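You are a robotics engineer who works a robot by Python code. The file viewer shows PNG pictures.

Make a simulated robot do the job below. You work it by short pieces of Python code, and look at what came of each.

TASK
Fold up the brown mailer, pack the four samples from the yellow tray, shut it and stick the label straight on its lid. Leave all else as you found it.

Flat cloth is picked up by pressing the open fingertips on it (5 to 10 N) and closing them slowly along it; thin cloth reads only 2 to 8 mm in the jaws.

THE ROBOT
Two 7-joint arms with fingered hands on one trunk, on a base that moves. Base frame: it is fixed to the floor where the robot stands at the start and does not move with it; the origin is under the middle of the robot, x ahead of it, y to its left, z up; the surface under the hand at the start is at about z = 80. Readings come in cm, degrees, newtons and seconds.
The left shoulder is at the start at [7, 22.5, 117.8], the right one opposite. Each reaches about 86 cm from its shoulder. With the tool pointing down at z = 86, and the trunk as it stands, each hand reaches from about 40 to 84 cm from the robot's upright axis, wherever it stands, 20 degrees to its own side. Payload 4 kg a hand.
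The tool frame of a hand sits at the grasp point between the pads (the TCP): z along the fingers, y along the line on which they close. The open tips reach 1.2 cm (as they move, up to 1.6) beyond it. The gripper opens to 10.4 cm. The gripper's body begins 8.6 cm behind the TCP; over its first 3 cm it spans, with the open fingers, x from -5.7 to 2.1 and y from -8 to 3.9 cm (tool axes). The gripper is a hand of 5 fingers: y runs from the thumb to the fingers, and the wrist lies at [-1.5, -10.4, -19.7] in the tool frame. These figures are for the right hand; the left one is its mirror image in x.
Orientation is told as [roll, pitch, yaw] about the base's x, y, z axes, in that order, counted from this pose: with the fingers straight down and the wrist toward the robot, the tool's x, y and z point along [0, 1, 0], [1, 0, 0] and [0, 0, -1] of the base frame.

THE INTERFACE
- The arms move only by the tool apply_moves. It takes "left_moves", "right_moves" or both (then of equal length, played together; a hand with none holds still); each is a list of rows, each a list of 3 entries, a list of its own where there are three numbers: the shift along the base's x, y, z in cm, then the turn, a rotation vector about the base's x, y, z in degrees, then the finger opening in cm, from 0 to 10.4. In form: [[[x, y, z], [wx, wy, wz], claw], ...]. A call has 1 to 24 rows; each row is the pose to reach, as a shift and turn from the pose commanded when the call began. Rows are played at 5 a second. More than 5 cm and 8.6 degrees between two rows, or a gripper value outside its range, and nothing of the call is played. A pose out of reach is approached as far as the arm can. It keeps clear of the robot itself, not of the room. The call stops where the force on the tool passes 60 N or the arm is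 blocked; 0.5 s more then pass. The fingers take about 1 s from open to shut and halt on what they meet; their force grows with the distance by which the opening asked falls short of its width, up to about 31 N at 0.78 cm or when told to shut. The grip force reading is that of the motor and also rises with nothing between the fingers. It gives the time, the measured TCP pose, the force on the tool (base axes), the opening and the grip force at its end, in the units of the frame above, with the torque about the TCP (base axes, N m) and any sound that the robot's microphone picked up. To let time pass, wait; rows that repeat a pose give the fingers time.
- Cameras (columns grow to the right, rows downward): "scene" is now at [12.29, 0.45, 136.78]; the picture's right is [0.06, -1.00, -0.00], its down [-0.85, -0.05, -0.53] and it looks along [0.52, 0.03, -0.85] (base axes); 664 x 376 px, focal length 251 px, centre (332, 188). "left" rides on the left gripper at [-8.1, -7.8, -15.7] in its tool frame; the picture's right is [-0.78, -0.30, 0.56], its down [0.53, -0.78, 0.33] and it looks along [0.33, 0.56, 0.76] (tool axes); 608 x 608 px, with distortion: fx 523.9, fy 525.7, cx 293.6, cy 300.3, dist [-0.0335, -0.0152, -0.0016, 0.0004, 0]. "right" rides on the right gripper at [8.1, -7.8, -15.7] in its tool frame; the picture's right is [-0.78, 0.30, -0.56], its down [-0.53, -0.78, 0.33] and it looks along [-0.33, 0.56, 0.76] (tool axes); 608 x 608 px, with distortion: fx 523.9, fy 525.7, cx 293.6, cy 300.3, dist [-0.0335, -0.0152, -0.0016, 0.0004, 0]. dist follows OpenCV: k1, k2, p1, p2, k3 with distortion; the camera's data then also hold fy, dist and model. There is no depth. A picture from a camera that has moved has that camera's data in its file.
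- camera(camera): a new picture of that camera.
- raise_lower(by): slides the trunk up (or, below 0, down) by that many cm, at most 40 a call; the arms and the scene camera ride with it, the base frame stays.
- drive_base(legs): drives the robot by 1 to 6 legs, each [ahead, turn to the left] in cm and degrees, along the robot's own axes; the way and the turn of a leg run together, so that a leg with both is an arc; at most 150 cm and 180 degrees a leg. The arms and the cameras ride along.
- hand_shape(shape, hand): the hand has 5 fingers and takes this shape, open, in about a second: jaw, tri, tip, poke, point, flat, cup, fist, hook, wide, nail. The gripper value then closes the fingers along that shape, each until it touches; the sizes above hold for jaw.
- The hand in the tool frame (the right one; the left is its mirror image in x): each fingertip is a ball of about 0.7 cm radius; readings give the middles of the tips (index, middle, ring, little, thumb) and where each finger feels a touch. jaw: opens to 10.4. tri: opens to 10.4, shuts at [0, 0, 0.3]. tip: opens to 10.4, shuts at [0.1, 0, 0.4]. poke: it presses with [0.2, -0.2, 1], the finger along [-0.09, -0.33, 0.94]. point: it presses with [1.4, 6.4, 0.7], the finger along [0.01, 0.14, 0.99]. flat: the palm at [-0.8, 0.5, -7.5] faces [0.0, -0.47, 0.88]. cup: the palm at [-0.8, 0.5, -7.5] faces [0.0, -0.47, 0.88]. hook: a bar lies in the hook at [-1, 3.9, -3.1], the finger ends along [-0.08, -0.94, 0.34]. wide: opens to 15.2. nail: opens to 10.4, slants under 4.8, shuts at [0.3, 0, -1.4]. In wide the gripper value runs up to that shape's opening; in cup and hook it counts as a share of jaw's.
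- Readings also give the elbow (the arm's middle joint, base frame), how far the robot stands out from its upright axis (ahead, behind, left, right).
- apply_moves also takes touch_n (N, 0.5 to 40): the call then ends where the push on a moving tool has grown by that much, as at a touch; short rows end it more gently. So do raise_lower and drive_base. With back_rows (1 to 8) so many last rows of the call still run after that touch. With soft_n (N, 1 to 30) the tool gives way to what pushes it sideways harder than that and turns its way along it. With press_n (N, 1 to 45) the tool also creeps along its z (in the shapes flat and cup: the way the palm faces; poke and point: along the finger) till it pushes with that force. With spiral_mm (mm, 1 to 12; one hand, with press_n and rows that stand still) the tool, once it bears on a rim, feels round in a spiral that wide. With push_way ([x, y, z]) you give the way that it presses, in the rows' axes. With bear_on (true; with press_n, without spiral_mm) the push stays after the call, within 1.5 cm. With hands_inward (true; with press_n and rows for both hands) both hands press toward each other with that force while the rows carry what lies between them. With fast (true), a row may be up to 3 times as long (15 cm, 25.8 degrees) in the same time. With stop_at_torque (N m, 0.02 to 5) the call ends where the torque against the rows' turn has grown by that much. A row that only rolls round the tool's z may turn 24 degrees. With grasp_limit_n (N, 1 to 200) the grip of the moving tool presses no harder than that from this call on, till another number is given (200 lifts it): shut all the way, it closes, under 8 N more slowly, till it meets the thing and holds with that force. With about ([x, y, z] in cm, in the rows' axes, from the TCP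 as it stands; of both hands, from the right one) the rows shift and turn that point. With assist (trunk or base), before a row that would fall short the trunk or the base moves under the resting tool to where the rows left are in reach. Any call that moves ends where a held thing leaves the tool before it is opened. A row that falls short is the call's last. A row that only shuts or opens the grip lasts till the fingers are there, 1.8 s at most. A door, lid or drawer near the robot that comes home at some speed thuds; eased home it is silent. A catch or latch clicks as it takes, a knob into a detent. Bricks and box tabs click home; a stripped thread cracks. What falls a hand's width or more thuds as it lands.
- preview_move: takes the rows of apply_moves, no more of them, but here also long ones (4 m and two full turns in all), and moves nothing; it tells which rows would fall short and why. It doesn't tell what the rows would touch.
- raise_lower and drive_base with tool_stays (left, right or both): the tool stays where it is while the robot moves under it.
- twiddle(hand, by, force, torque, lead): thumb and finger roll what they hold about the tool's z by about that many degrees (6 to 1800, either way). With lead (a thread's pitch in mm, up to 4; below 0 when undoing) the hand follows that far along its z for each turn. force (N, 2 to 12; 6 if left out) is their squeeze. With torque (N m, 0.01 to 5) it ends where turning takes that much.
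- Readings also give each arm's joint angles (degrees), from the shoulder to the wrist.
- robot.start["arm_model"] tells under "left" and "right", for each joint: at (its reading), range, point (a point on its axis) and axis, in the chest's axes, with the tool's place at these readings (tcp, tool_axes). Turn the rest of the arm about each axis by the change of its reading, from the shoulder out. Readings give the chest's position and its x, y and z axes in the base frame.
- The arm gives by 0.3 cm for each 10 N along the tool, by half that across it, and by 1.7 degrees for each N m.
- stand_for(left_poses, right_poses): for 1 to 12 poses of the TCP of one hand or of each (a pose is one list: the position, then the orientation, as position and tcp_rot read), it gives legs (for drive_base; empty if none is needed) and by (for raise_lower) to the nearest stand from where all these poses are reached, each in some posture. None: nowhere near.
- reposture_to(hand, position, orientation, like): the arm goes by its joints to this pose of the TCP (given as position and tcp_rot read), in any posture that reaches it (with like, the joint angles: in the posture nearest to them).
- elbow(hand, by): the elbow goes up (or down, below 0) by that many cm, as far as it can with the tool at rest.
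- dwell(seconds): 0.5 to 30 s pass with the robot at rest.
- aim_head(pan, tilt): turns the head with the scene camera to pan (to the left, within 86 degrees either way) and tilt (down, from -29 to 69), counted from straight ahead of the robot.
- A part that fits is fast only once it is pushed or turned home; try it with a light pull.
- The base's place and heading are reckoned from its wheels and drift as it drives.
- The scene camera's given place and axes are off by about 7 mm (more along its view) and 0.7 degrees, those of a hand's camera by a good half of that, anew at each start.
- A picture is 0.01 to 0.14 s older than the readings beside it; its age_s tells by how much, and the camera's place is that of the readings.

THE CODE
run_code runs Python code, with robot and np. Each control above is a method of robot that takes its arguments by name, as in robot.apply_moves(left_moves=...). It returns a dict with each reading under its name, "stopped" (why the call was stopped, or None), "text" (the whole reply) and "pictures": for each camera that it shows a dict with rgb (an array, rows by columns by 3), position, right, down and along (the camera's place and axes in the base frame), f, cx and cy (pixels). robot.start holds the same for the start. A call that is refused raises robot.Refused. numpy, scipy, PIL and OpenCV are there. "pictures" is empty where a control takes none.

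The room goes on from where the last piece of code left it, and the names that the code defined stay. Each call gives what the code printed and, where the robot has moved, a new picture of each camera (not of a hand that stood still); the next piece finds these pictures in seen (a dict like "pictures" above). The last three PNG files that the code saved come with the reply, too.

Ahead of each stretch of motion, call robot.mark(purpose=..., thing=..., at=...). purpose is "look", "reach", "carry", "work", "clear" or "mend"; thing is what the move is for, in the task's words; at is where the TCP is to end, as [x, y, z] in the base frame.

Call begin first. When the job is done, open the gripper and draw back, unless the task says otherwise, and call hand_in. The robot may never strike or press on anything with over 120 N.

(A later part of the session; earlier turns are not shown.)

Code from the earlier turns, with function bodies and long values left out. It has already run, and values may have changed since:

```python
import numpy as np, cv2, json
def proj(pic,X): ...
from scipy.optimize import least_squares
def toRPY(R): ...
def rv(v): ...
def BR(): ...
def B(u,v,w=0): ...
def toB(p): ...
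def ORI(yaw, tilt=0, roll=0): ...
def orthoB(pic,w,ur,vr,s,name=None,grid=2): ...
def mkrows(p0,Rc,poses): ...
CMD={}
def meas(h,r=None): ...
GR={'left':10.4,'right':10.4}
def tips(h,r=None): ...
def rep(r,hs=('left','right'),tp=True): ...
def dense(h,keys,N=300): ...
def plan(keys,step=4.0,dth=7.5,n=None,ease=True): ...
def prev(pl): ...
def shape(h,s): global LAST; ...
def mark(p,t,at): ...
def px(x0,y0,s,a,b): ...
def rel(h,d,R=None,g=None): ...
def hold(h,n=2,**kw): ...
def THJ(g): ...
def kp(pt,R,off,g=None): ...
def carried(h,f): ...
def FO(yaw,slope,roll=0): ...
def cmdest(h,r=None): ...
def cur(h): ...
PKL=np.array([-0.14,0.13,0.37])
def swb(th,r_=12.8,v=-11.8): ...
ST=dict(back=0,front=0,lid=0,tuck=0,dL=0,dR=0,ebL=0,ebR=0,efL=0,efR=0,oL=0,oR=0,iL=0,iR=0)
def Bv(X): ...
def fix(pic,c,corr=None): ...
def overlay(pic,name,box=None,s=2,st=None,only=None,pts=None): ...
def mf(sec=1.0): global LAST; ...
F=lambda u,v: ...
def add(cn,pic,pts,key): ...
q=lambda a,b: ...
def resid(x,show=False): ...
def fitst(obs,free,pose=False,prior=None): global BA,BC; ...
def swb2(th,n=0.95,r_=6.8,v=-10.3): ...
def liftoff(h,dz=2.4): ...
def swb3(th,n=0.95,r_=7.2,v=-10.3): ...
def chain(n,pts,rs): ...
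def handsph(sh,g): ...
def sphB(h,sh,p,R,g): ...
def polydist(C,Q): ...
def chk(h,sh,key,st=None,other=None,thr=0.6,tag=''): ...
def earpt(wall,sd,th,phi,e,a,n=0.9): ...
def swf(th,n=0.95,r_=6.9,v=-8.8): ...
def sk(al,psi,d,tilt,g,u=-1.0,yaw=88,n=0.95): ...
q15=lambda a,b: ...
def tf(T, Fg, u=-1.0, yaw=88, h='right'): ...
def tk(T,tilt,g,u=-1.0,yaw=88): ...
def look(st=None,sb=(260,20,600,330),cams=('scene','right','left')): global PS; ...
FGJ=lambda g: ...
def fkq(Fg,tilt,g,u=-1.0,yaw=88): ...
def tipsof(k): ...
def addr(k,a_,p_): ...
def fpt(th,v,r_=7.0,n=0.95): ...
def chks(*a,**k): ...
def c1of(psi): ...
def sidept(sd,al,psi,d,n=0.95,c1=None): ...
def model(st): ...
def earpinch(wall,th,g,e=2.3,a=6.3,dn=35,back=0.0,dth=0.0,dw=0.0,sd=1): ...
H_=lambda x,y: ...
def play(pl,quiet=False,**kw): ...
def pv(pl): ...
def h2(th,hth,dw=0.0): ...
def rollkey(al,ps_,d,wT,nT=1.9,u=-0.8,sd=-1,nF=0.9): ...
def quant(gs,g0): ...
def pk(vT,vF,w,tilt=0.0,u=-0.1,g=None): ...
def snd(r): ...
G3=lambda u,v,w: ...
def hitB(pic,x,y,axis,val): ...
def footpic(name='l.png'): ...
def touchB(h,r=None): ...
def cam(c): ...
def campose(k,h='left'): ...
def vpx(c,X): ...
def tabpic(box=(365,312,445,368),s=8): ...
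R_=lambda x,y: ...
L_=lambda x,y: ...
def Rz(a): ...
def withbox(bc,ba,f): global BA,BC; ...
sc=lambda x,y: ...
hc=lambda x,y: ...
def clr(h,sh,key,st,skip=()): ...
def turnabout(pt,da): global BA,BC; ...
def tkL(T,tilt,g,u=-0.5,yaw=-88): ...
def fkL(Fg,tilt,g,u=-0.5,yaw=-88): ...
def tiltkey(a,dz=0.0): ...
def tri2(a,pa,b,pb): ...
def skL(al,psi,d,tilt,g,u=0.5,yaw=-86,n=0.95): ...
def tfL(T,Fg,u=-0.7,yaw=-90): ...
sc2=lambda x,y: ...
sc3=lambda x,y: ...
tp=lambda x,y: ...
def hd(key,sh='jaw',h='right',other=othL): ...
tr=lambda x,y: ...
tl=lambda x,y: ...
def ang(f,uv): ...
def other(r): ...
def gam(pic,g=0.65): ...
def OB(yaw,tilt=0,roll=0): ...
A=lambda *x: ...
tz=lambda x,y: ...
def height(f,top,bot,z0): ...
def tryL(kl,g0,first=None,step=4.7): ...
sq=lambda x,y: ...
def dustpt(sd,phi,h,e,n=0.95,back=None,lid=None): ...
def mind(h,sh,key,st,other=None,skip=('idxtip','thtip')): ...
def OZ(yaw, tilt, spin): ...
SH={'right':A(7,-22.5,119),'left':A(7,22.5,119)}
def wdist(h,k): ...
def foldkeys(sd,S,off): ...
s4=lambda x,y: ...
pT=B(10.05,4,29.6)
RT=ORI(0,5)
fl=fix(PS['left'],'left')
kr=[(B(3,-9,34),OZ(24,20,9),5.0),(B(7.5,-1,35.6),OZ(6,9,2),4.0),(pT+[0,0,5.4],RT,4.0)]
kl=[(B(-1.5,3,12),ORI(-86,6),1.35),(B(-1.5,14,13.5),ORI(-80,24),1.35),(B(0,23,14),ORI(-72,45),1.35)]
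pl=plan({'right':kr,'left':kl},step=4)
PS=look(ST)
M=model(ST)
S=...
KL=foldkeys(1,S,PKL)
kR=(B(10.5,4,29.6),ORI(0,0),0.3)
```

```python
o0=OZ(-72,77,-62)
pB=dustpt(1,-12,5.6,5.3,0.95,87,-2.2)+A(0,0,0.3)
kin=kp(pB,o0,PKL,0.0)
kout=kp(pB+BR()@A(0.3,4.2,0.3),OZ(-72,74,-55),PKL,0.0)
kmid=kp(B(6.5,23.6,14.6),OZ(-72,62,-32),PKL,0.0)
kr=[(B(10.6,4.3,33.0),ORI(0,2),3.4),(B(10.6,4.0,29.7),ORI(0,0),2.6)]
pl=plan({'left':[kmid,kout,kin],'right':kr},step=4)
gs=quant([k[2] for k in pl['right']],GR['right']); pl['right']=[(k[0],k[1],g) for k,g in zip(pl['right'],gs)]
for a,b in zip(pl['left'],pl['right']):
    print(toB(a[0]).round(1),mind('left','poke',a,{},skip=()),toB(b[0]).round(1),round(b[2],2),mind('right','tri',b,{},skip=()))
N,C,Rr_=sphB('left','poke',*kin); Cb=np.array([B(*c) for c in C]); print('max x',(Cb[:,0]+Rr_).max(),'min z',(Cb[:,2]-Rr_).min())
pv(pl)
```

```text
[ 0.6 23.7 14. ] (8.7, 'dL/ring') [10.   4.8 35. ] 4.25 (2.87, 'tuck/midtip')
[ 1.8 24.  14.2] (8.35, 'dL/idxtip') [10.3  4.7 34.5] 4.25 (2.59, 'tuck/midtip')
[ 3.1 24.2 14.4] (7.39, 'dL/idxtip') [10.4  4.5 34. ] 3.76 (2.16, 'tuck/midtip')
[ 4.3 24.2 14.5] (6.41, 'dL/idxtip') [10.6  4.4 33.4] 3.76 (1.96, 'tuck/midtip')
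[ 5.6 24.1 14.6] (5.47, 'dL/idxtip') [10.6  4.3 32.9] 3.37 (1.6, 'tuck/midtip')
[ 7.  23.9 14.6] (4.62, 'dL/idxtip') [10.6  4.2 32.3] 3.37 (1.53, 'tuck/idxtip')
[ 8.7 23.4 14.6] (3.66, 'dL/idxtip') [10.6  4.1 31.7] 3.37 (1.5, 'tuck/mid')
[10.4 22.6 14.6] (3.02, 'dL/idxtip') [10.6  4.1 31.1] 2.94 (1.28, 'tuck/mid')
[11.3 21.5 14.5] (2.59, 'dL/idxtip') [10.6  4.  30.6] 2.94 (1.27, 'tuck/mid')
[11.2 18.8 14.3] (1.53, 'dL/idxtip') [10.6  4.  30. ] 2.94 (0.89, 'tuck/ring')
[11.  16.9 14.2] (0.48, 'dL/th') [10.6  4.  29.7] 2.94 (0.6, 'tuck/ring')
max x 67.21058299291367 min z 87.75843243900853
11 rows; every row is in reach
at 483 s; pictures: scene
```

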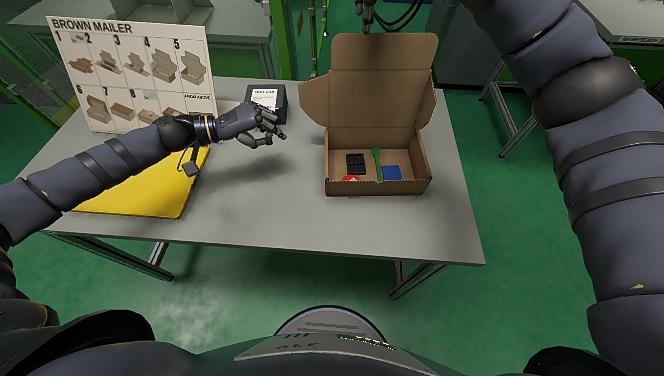

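```python
mark('reach','mailer lid and its left dust flap',kr[-1][0])
r=play(pl,quiet=True); other(r)
print(touchB('right'),touchB('left'))
p,R=cur('right')[:2]
r=play({'right':[(p,R,0.0)]},quiet=True,grasp_limit_n=25); other(r)
print(r['text'])
look()
```

```text
OTHER: []
[None, None, None, None, None] [None, None, None, None, None]
OTHER: []
clock: 487.3
left_position: [64.87, 10.0, 94.2]
left_tcp_rot: [-75.0, -27.2, 16.5]
left_ft_force: [0.2, -0.4, 0.2]
left_mean force: [0.01, -0.03, 0.2]
left_ft_torque: [0.02, 0.01, -0.01]
left_gripper_width: 0.01
left_gripper_force: 0.2
left_shape: poke
left_fingertips: [[-0.2, -0.01, 0.33], [0.82, -0.36, -4.74], [2.51, -0.73, -5.5], [3.68, -0.96, -6.18], [-0.58, -0.26, -4.06]]
left_joint angles: [27.2, 33.5, -40.4, 85.2, 8.7, 8.5, 93.1]
left_elbow: [21.08, 39.73, 95.11]
right_position: [65.59, -3.11, 109.69]
right_tcp_rot: [-0.1, 0.1, 5.6]
right_ft_force: [-0.2, 0.9, 0.3]
right_mean force: [-0.02, 0.07, 0.15]
right_ft_torque: [0.02, 0.01, -0.01]
right_gripper_width: 0.11
right_gripper_force: 8.8
right_shape: tri
right_fingertips: [[0.82, 0.55, 0.39], [-0.87, 0.63, 0.44], [-2.55, -0.7, -5.37], [-3.67, -0.75, -6.27], [0.0, -1.16, 0.32]]
right_joint angles: [81.7, 13.3, -58.1, 78.1, 45.7, -92.4, 45.4]
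right_elbow: [39.12, -28.11, 115.96]
right joints allow a turn about the tool's z of: [80.0, -90.0]
trunk travel left (down, up): [-68.7, 25.3]
robot x, y, heading: [0.06, -0.21, -0.1]
stands out: [70.6, 27.0, 47.7, 36.3]
chest position: [0.06, -0.02, 119.59]
chest axes: [[1.0, 0.0, -0.0003], [0.0, 1.0, -0.0001], [0.0003, 0.0001, 1.0]]
head pan, tilt: [3.6, 58.3]
at 487 s; pictures: scene, right, left, s.png, r.png, l.png
```

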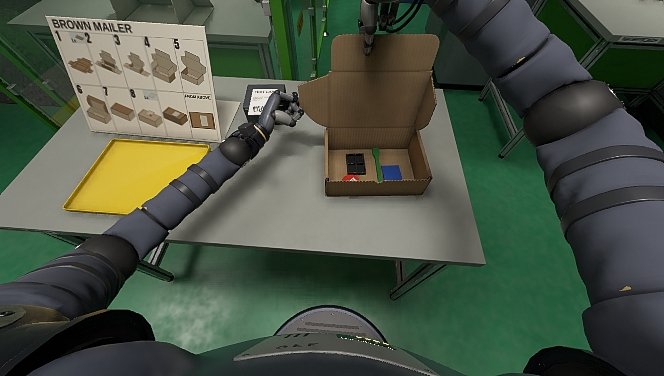

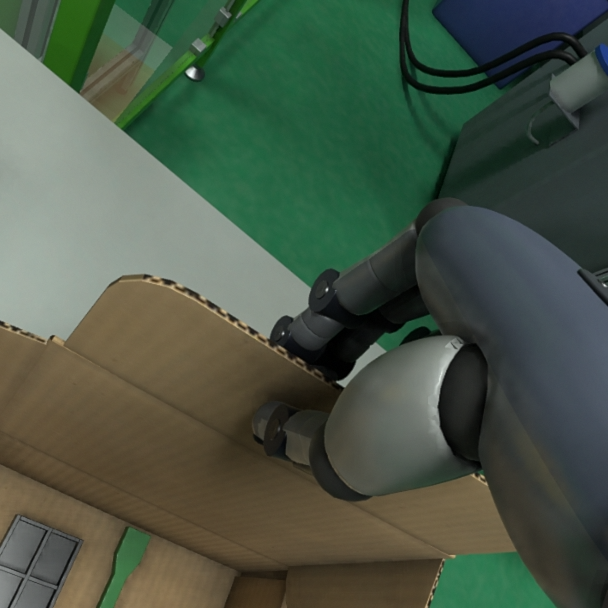

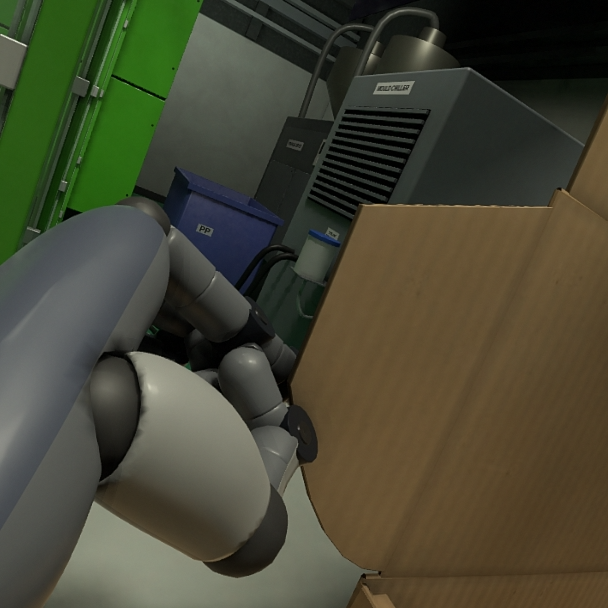

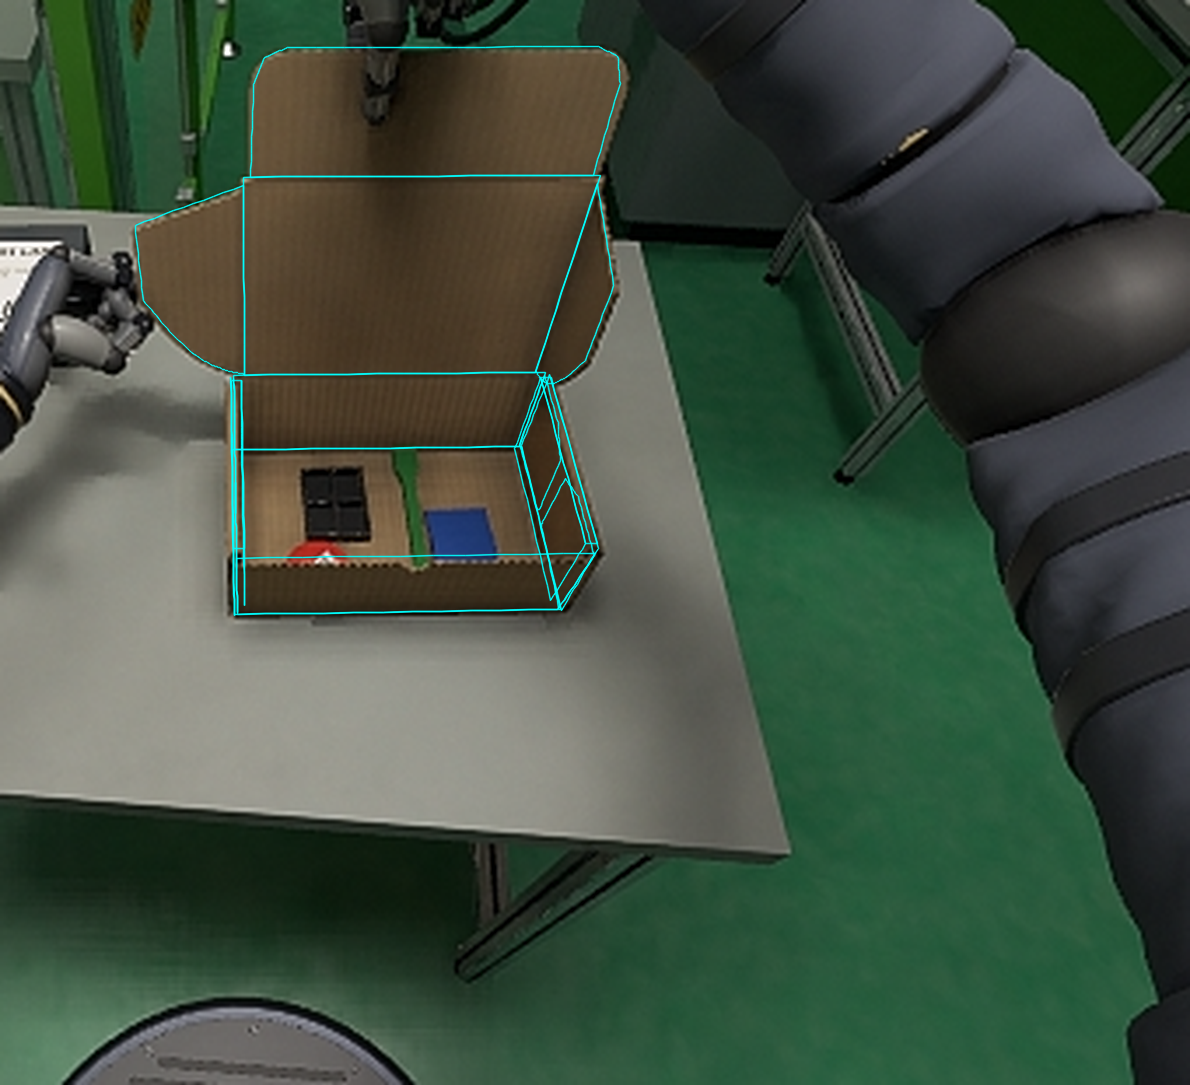

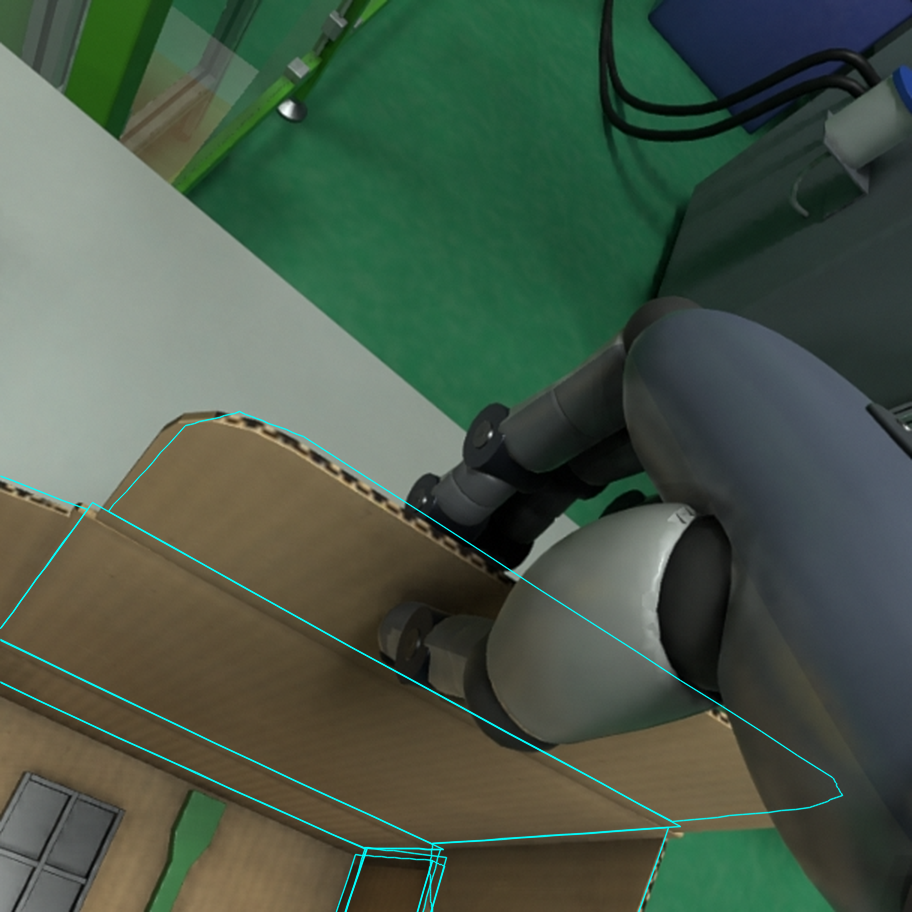

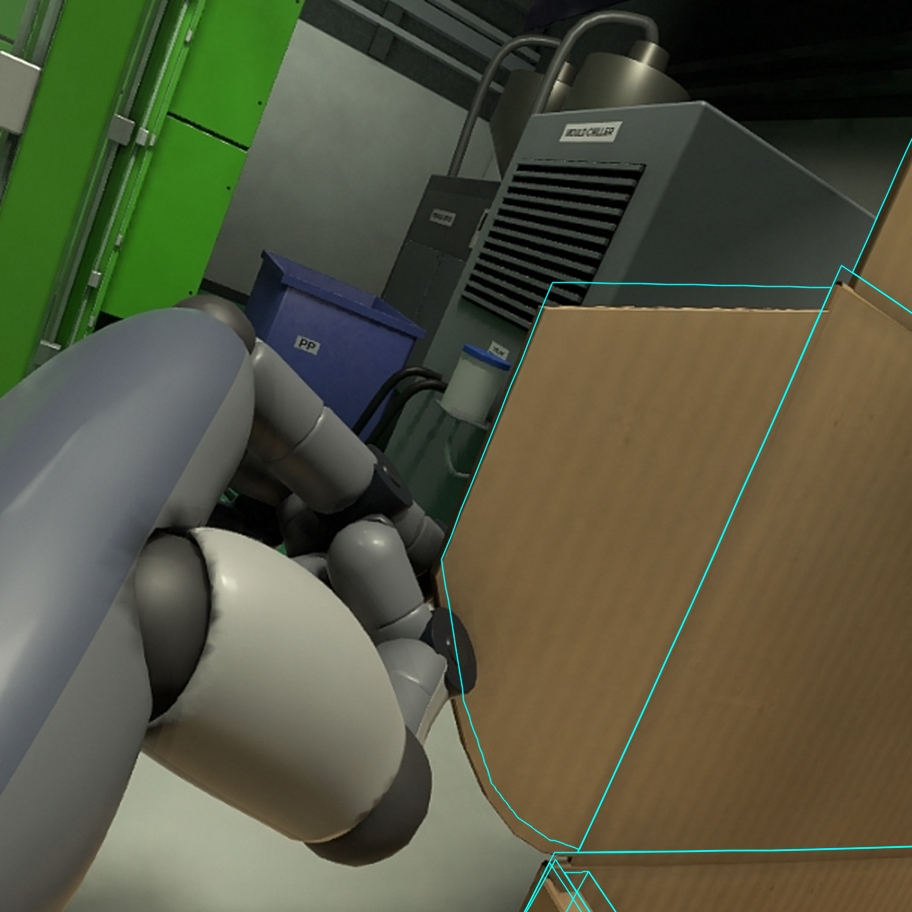

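```python
def KLf(S): return [(k[0]+A(0,0,0.3),k[1],0.0) for k in foldkeys(1,S,PKL)]
S1=[(20,87,-1.7,OZ(-69,75,-63)),(45,87,-1.2,OZ(-66,74,-63)),(75,87,-1.5,OZ(-62,72,-64)),(105,87,-2.2,OZ(-59,70,-65))]
pl=plan({'left':KLf(S1)},step=1.5,ease=False)
if pv(pl):
    mark('work','left dust flap of the mailer',pl['left'][-1][0])
    r=play(pl,quiet=True); other(r)
    print([l for l in r['text'].split('\n') if 'force' in l or 'touch' in l or 'width' in l])
    look({'dL':105})
```

```text
8 rows; every row is in reach
OTHER: []
['left_ft_force: [-2.6, 5.9, -5.2]', 'left_gripper_width: 0.01', 'left_gripper_force: 0.0', 'left_touch: [[-0.55, 0.31, -1.38], [0.41, 0.34, -3.0], -, -, [-0.43, 0.09, -3.48]]', 'right_ft_force: [2.5, -6.1, 3.5]', 'right_gripper_width: 0.01', 'right_gripper_force: 24.6', 'right_touch: [[0.55, -0.31, 0.2], [-0.97, 0.46, 0.4], -, -, [-0.29, -0.23, 0.33]]']
at 489 s; pictures: scene, right, left, s.png, r.png, l.png
```

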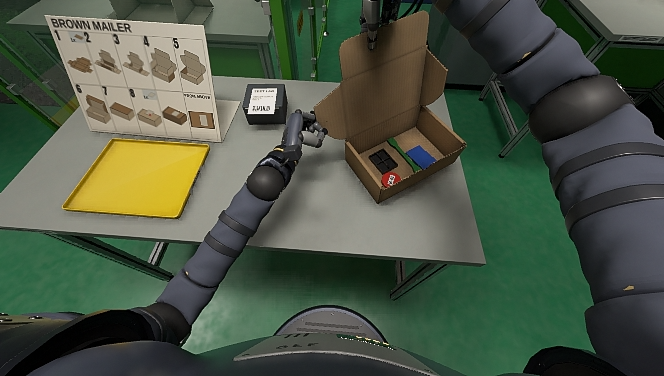

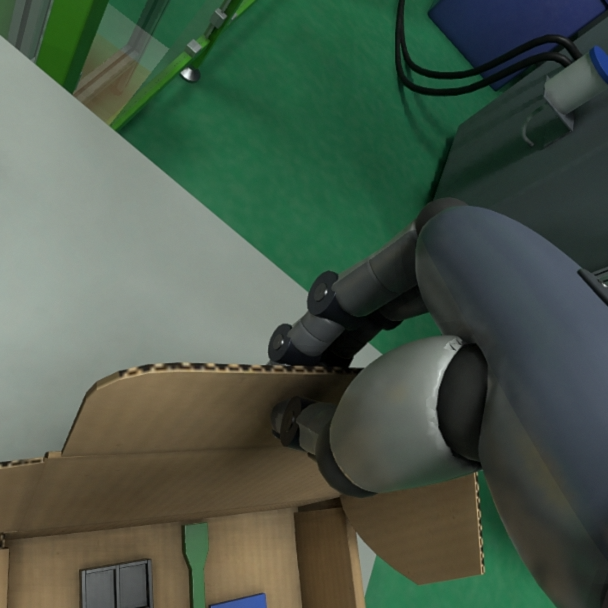

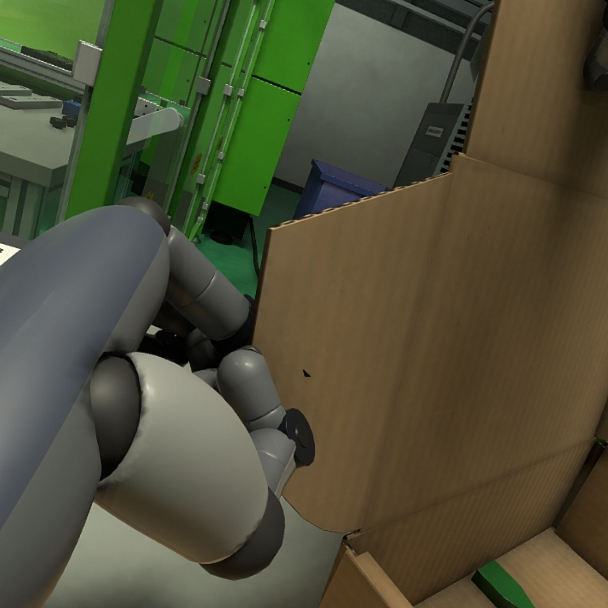

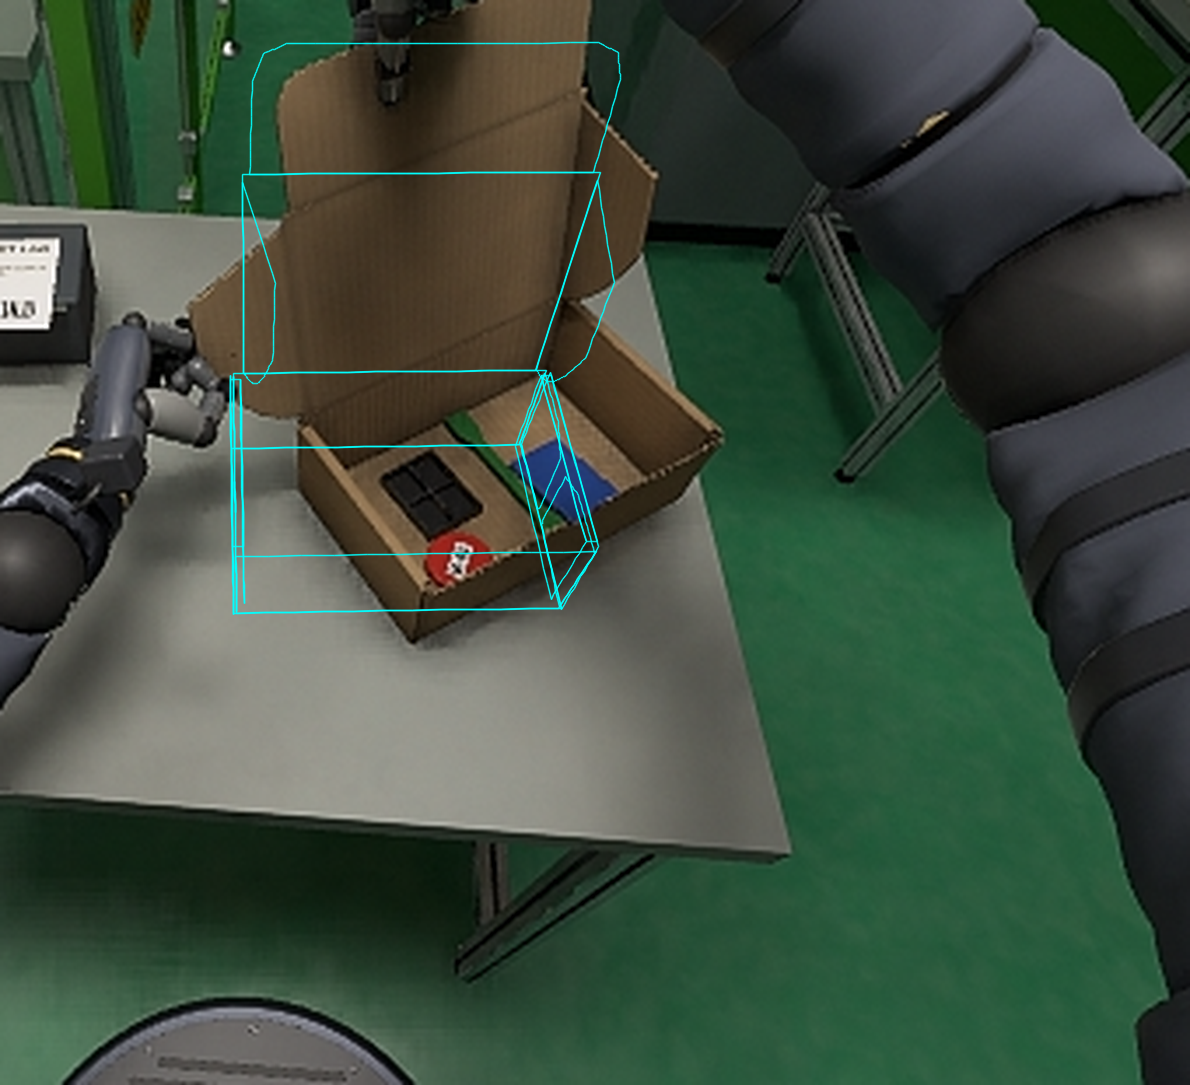

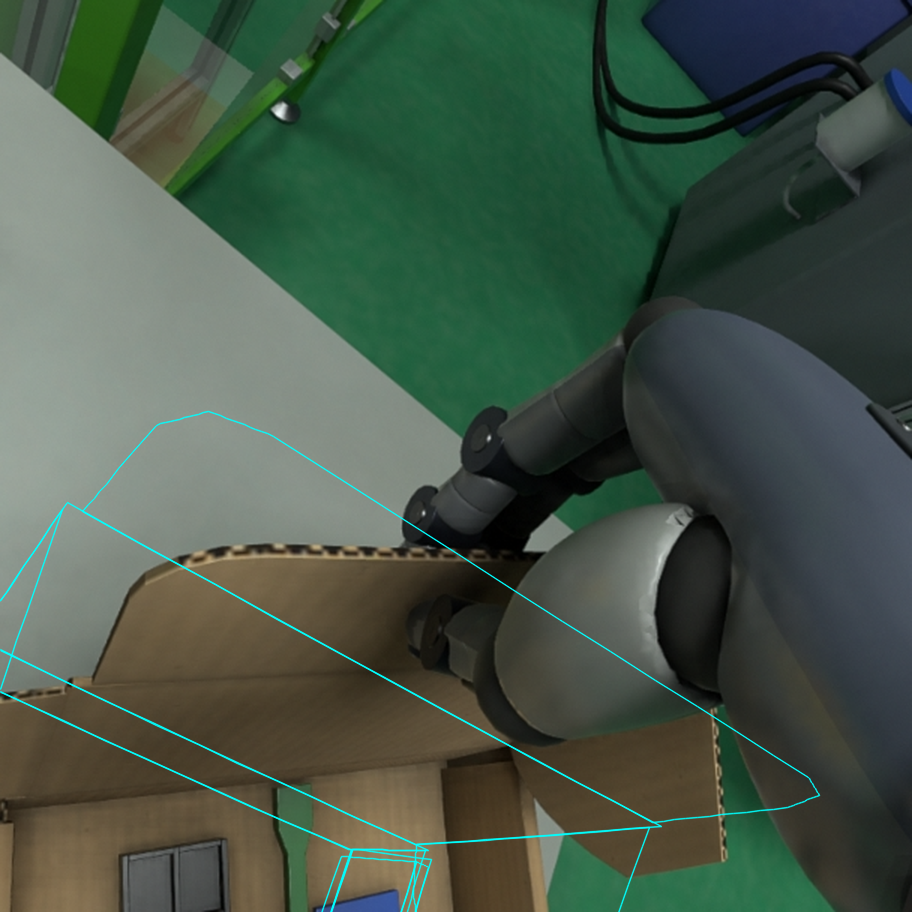

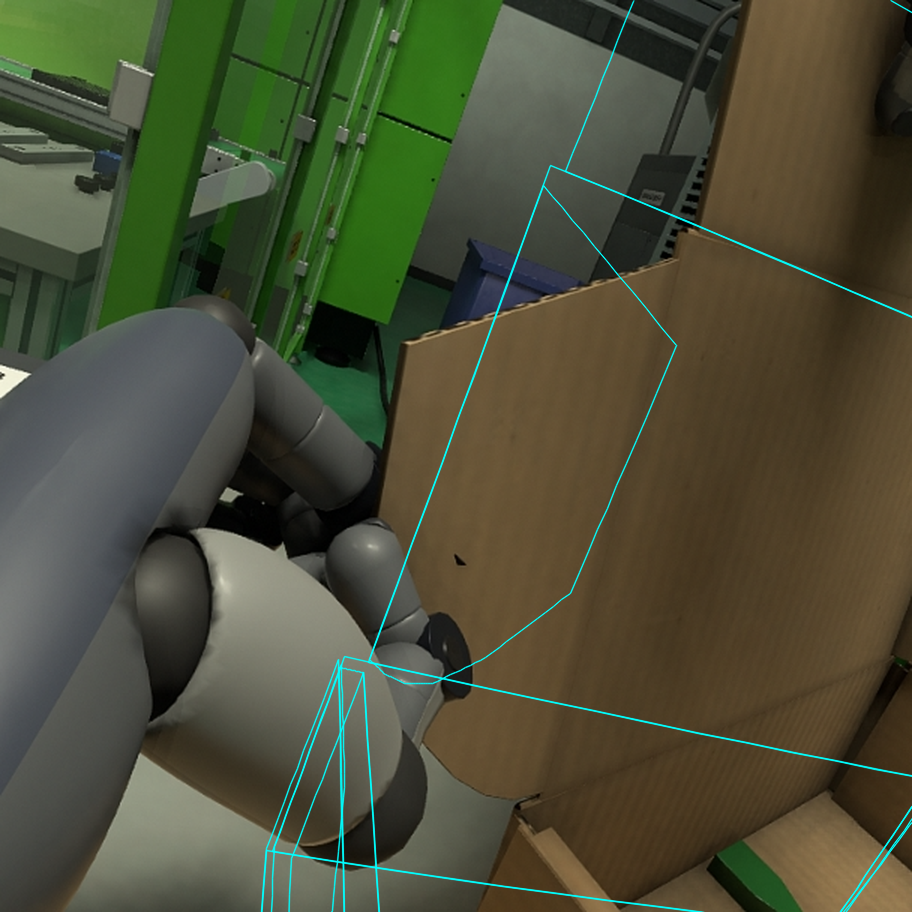

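```python
sc=lambda x,y: np.array([260+x/3.5,20+y/3.5])
M=model(ST)
print({k:M[k].round(1).tolist() for k in ['front','back','oL','oR']})
obs=[('scene',A(-8.4,12.9,0),sc(415,640)),('scene',A(-8.6,12.6,8.7),sc(418,595)),('scene',A(-8.6,-12.6,8.7),sc(723,437)),('scene',A(8.5,12.6,8.7),sc(301,421)),('scene',A(8.5,-12.6,8.7),sc(573,300)),('scene',A(8.4,12.9,0),sc(299,487)),
('scene',('lid',2),sc(583,90)),('scene',('lid',1),sc(287,213)),('left',('lid',1),hc(685,230)),('left',A(8.5,12.6,8.7),hc(520,803)),('right',('lid',1),hc(68,682)),('right',A(8.5,-12.6,8.7),hc(512,750))]
def f6(x):
    st=dict(ST); st['lid']=x[6]; M=model(st); out=[]
    for c,X,uv in obs:
        X=M[X[0]][X[1]] if isinstance(X,tuple) else X
        Xb=x[:3]+rv([0,0,x[5]])@rv([x[3],x[4],0])@X
        pic=fix(PS[c],c); d=(Xb-pic['position'])@pic['along']
        out+=list((proj(pic,Xb)[0]-uv)/np.hypot(0.6,0.15*pic['f']/d))
    return np.array(out)
s=least_squares(f6,[57,-15,80,0,0,35,-2],loss='soft_l1'); print(s.x.round(1),np.abs(s.fun).max().round(1))
x=s.x
for X in [A(-8.4,12.9,0),A(8.4,12.9,0),A(8.4,-12.9,0),A(-8.4,-12.9,0)]:
    print((x[:3]+rv([0,0,x[5]])@rv([x[3],x[4],0])@X).round(1))
print(r['text'])
print(tips('left').round(2),tips('right').round(2))
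```

```text
{'front': [[-8.2, 12.4, 0.2], [-8.7, 12.4, 8.6], [-8.7, -12.4, 8.6], [-8.2, -12.4, 0.2]], 'back': [[8.2, 12.4, 0.2], [8.7, 12.4, 8.6], [8.7, -12.4, 8.6], [8.2, -12.4, 0.2]], 'oL': [[8.4, 12.6, 0.2], [8.4, 12.6, 8.7], [-8.4, 12.6, 8.7], [-8.4, 12.6, 0.2]], 'oR': [[8.4, -12.6, 0.2], [8.4, -12.6, 8.7], [-8.4, -12.6, 8.7], [-8.4, -12.6, 0.2]]}
[ 58.5 -16.   80.8  -4.8  -0.4  32.2  -8.1] 3.4
[44.5 -9.6 79.7]
[58.7 -0.7 79.8]
[ 72.4 -22.4  81.9]
[ 58.2 -31.4  81.8]
clock: 489.4
left_position: [57.99, 4.15, 94.56]
left_tcp_rot: [-67.9, -23.4, 28.0]
left_ft_force: [-2.6, 5.9, -5.2]
left_ft_torque: [-0.17, -0.2, 0.1]
left_gripper_width: 0.01
left_gripper_force: 0.0
left_shape: poke
left_fingertips: [[-0.22, 0.28, 0.4], [0.82, -0.36, -4.74], [2.51, -0.73, -5.5], [3.68, -0.96, -6.18], [-0.63, -0.37, -4.13]]
left_touch: [[-0.55, 0.31, -1.38], [0.41, 0.34, -3.0], -, -, [-0.43, 0.09, -3.48]]
left_joint angles: [6.6, 14.4, -25.6, 110.3, -10.4, -23.8, 83.9]
left_elbow: [12.49, 30.22, 87.42]
right_position: [65.94, -3.57, 109.96]
right_tcp_rot: [-0.3, -0.3, 5.6]
right_ft_force: [2.5, -6.1, 3.5]
right_ft_torque: [-0.08, -0.06, 0.14]
right_gripper_width: 0.01
right_gripper_force: 24.6
right_shape: tri
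right_fingertips: [[0.65, 0.05, 0.13], [-0.83, 0.68, 0.54], [-2.5, -0.46, -6.57], [-3.71, -0.47, -7.06], [-0.44, -0.71, 0.23]]
right_touch: [[0.55, -0.31, 0.2], [-0.97, 0.46, 0.4], -, -, [-0.29, -0.23, 0.33]]
right_joint angles: [83.0, 13.9, -59.3, 77.8, 46.8, -91.8, 45.6]
right_elbow: [39.49, -28.78, 116.2]
left joints allow a turn about the tool's z of: [300.0, -50.0]
trunk travel left (down, up): [-68.7, 25.3]
robot x, y, heading: [0.06, -0.21, -0.1]
stands out: [70.8, 27.0, 36.7, 36.7]
chest position: [0.09, -0.15, 119.38]
chest axes: [[1.0, 0.0, -0.0004], [0.0, 1.0, 0.0004], [0.0004, -0.0004, 1.0]]
head pan, tilt: [3.6, 58.3]
[[58.41  3.86 94.72]
 [55.13  7.95 95.36]
 [54.65  9.22 94.03]
 [54.25 10.22 93.18]
 [55.26  6.76 96.37]] [[ 65.93  -2.92 109.83]
 [ 66.7   -4.33 109.43]
 [ 65.69  -6.07 116.54]
 [ 65.79  -7.27 117.04]
 [ 65.28  -4.08 109.73]]
at 489 s; pictures: none, as the robot has not moved
```

```python
p,R=cur('left')[:2]
up_=A(np.cos(np.radians(32)),np.sin(np.radians(32)),0); vp_=A(-up_[1],up_[0],0)
rows=[(p+vp_*d+up_*e+A(0,0,z),R,0.0) for d,e,z in [(0.5,0,-0.1),(1.0,0,-0.2),(1.6,0,-0.3),(2.2,0,-0.35),(2.9,0.1,-0.4),(3.8,0.3,-0.4),(5.2,0.7,-0.4),(7.0,1.3,-0.4)]]
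pl={'left':rows}
if pv(pl):
    mark('mend','mailer that swung round in the pinch',rows[-1][0])
    r=play(pl,quiet=True); other(r)
    print([l for l in r['text'].split('\n') if 'force' in l or 'touch' in l or 'width' in l or 'torque' in l or 'tips' in l])
    look({})
```

```text
8 rows; every row is in reach
OTHER: []
['left_ft_force: [0.2, -0.6, -1.0]', 'left_ft_torque: [0.0, 0.01, 0.0]', 'left_gripper_width: 0.01', 'left_gripper_force: 0.0', 'left_fingertips: [[-0.36, -0.21, 0.14], [0.82, -0.36, -4.74], [2.51, -0.73, -5.5], [3.68, -0.96, -6.18], [-0.63, -0.37, -4.13]]', 'right_ft_force: [-1.0, -0.2, -1.0]', 'right_ft_torque: [0.07, 0.0, 0.02]', 'right_gripper_width: 0.01', 'right_gripper_force: 24.9', 'right_fingertips: [[0.83, 0.57, 0.46], [-0.91, 0.28, 0.32], [-2.5, -0.46, -6.57], [-3.71, -0.47, -7.06], [0.13, -0.7, 0.22]]', 'right_touch: [[0.91, 0.16, 0.4], [-0.91, -0.06, 0.3], -, -, [0.22, -0.33, 0.23]]']
at 492 s; pictures: scene, right, left, s.png, r.png, l.png
```

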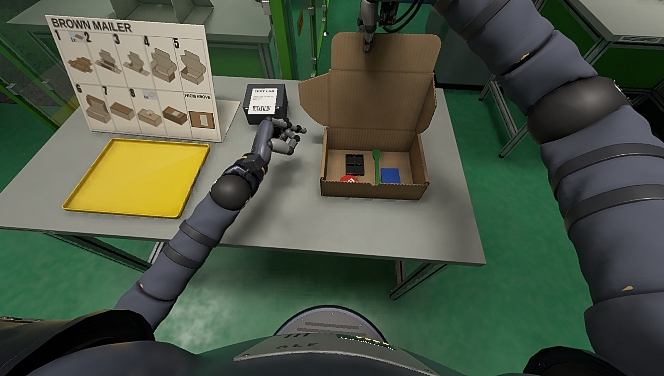

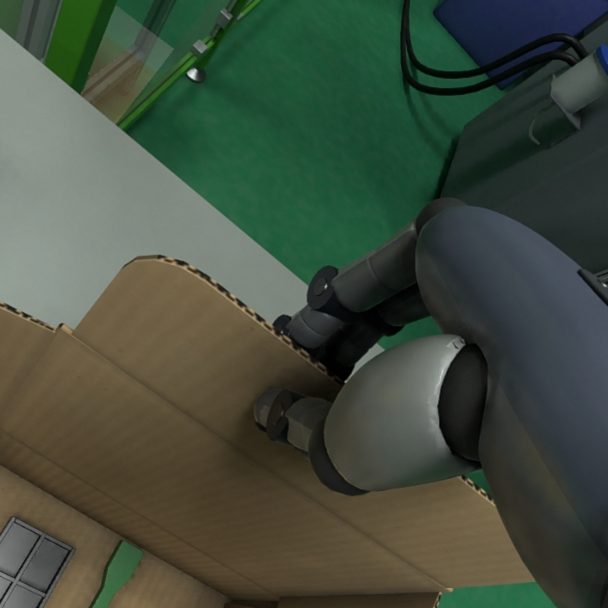

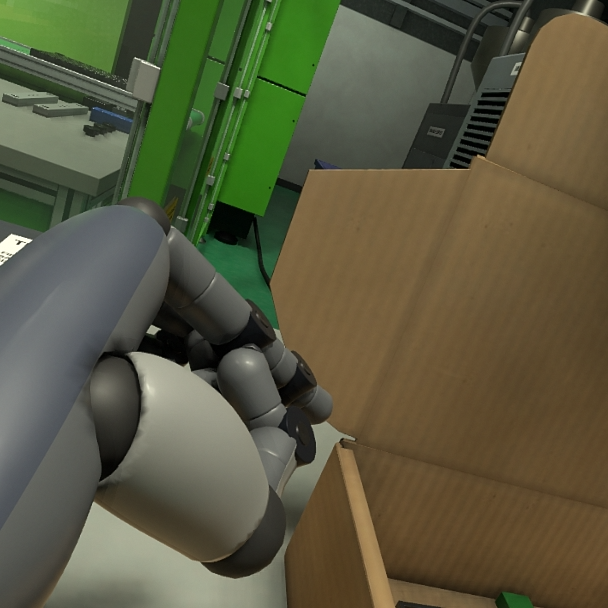

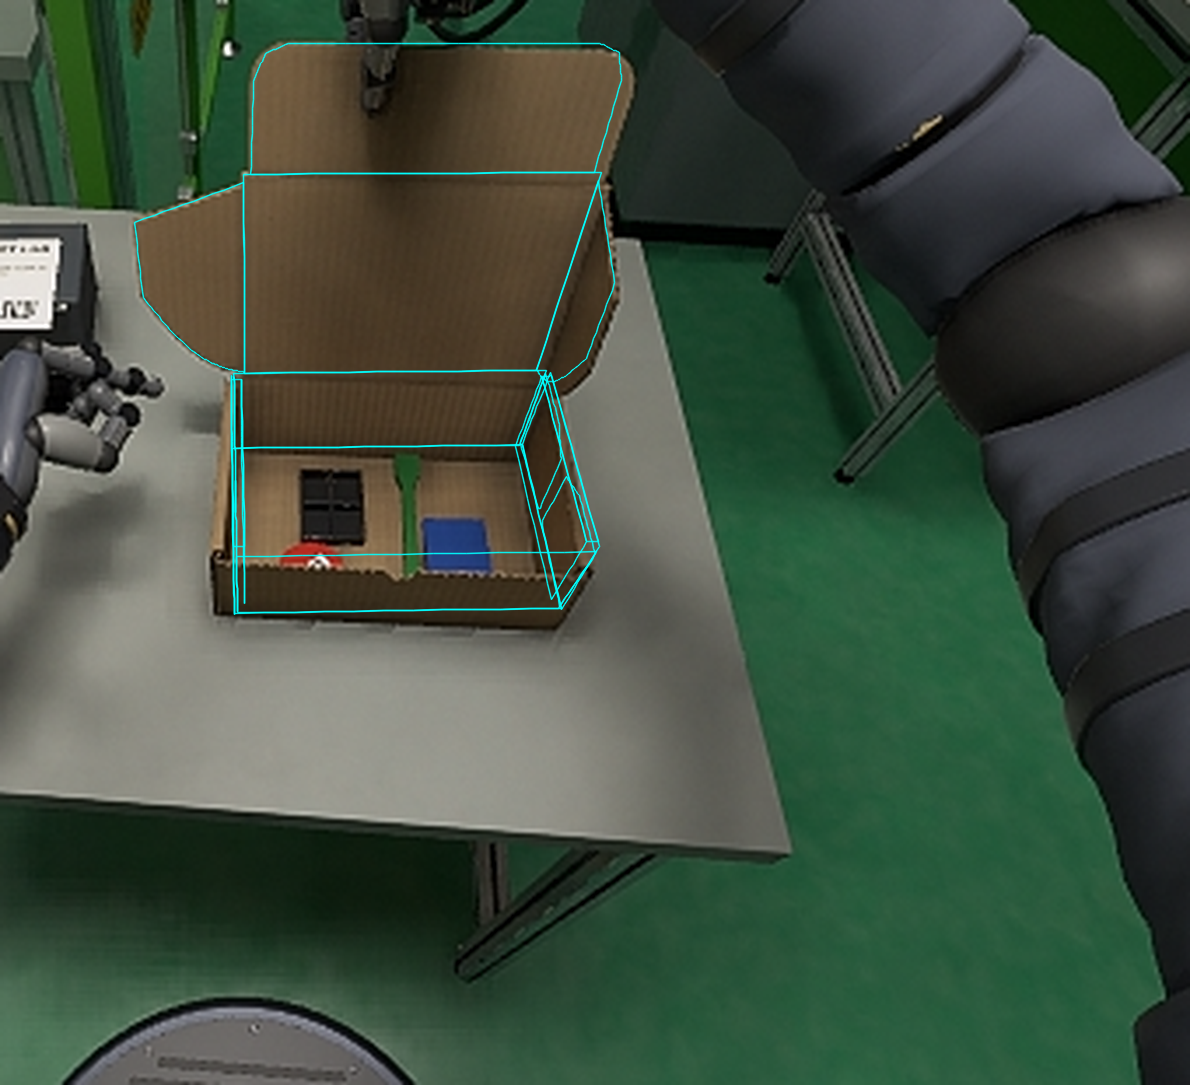

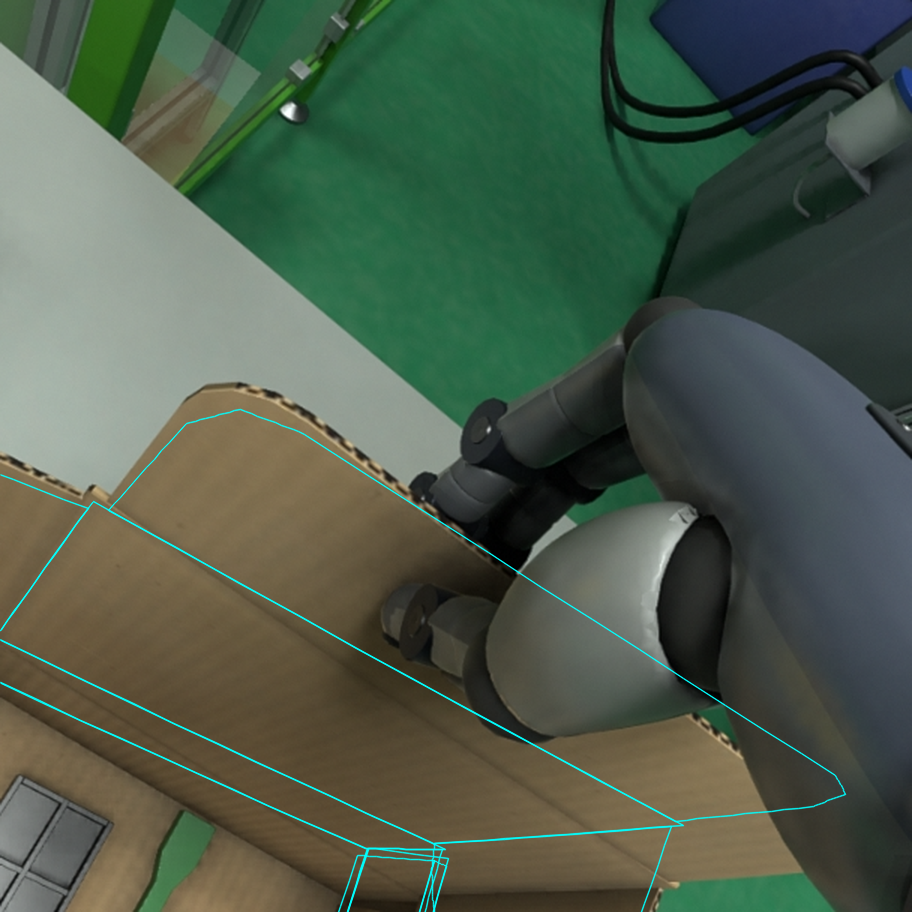

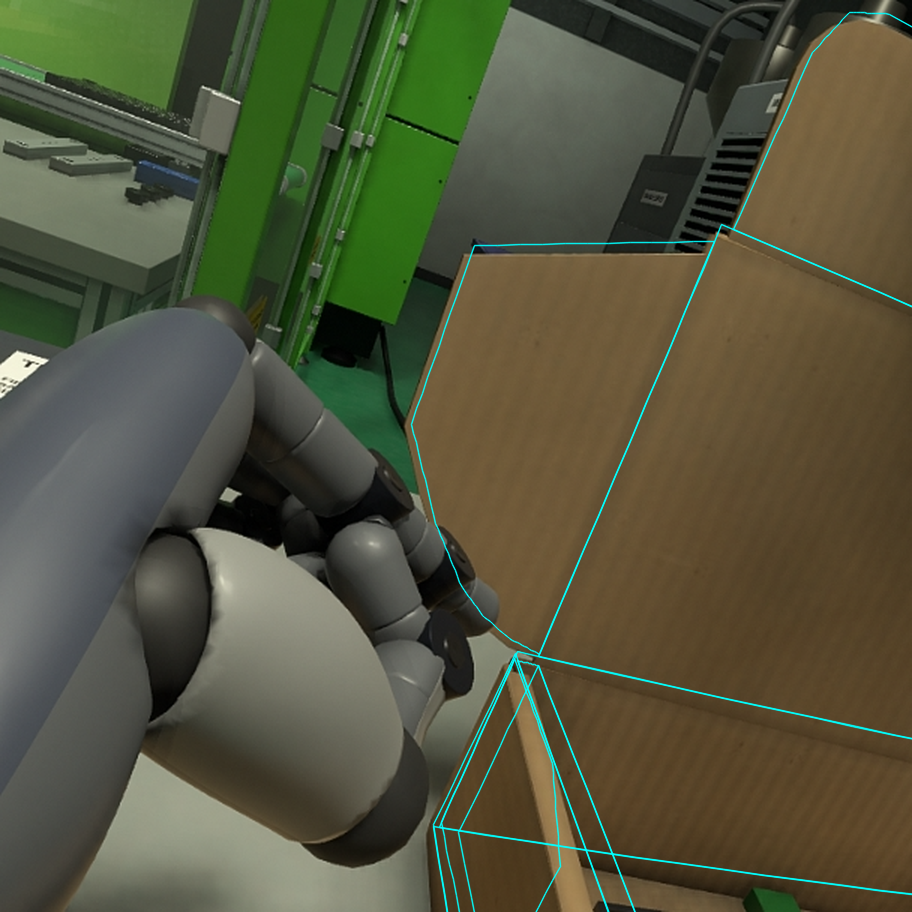

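```python
obs=[('scene',PS['scene'],A(-8.4,12.9,0),sc(215,613)),('scene',PS['scene'],A(-8.6,12.8,8.7),sc(212,560)),('scene',PS['scene'],A(-8.6,-12.8,8.7),sc(592,573)),('scene',PS['scene'],A(-8.4,-12.9,0),sc(558,628)),
('scene',PS['scene'],('lid',2),sc(608,184)),('scene',PS['scene'],('lid',1),sc(244,176)),('scene',PS['scene'],A(8.05,-11.9,0.3),sc(520,462)),
('left',PS['left'],('lid',1),hc(724,234)),('left',PS['left'],A(8.5,12.9,8.7),hc(506,665)),('left',PS['left'],('dL',6),hc(465,255)),('left',PS['left'],('dL',5),hc(406,428)),
('right',PS['right'],('lid',1),hc(92,490)),('right',PS['right'],('lid',2),hc(678,886))]
fitst(obs,['lid','dL'],pose=True)
p,R=meas('right')[:2]; print(toB(p), [toB(t).round(2) for t in tips('right')], toB(cur('right')[0]))
print(model(ST)['lid'].round(2), model(ST)['tuck'].round(2))
look()
```

```text
{'lid': np.float64(-4.1), 'dL': np.float64(-0.0)} [54.18 -7.49 80.  ] 2.03 res 4.5 1.7
[11.69790283  4.01931711 29.64      ] [array([12.21,  4.89, 29.18]), array([12.04,  3.13, 29.32]), array([11.42,  1.48, 36.21]), array([11.49,  0.27, 36.69]), array([10.99,  4.1 , 29.42])] [11.60300789  3.88258763 29.68      ]
[[  8.69  11.55   8.58]
 [ 10.66  11.55  24.41]
 [ 10.66 -11.55  24.41]
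 [  8.69 -11.55   8.58]] [[ 10.66  11.1   24.41]
 [ 11.35  10.95  29.96]
 [ 11.54  10.3   31.45]
 [ 11.6    9.    31.95]
 [ 11.6   -9.    31.95]
 [ 11.54 -10.3   31.45]
 [ 11.35 -10.95  29.96]
 [ 10.66 -11.1   24.41]]
at 492 s; pictures: s.png, r.png, l.png
```

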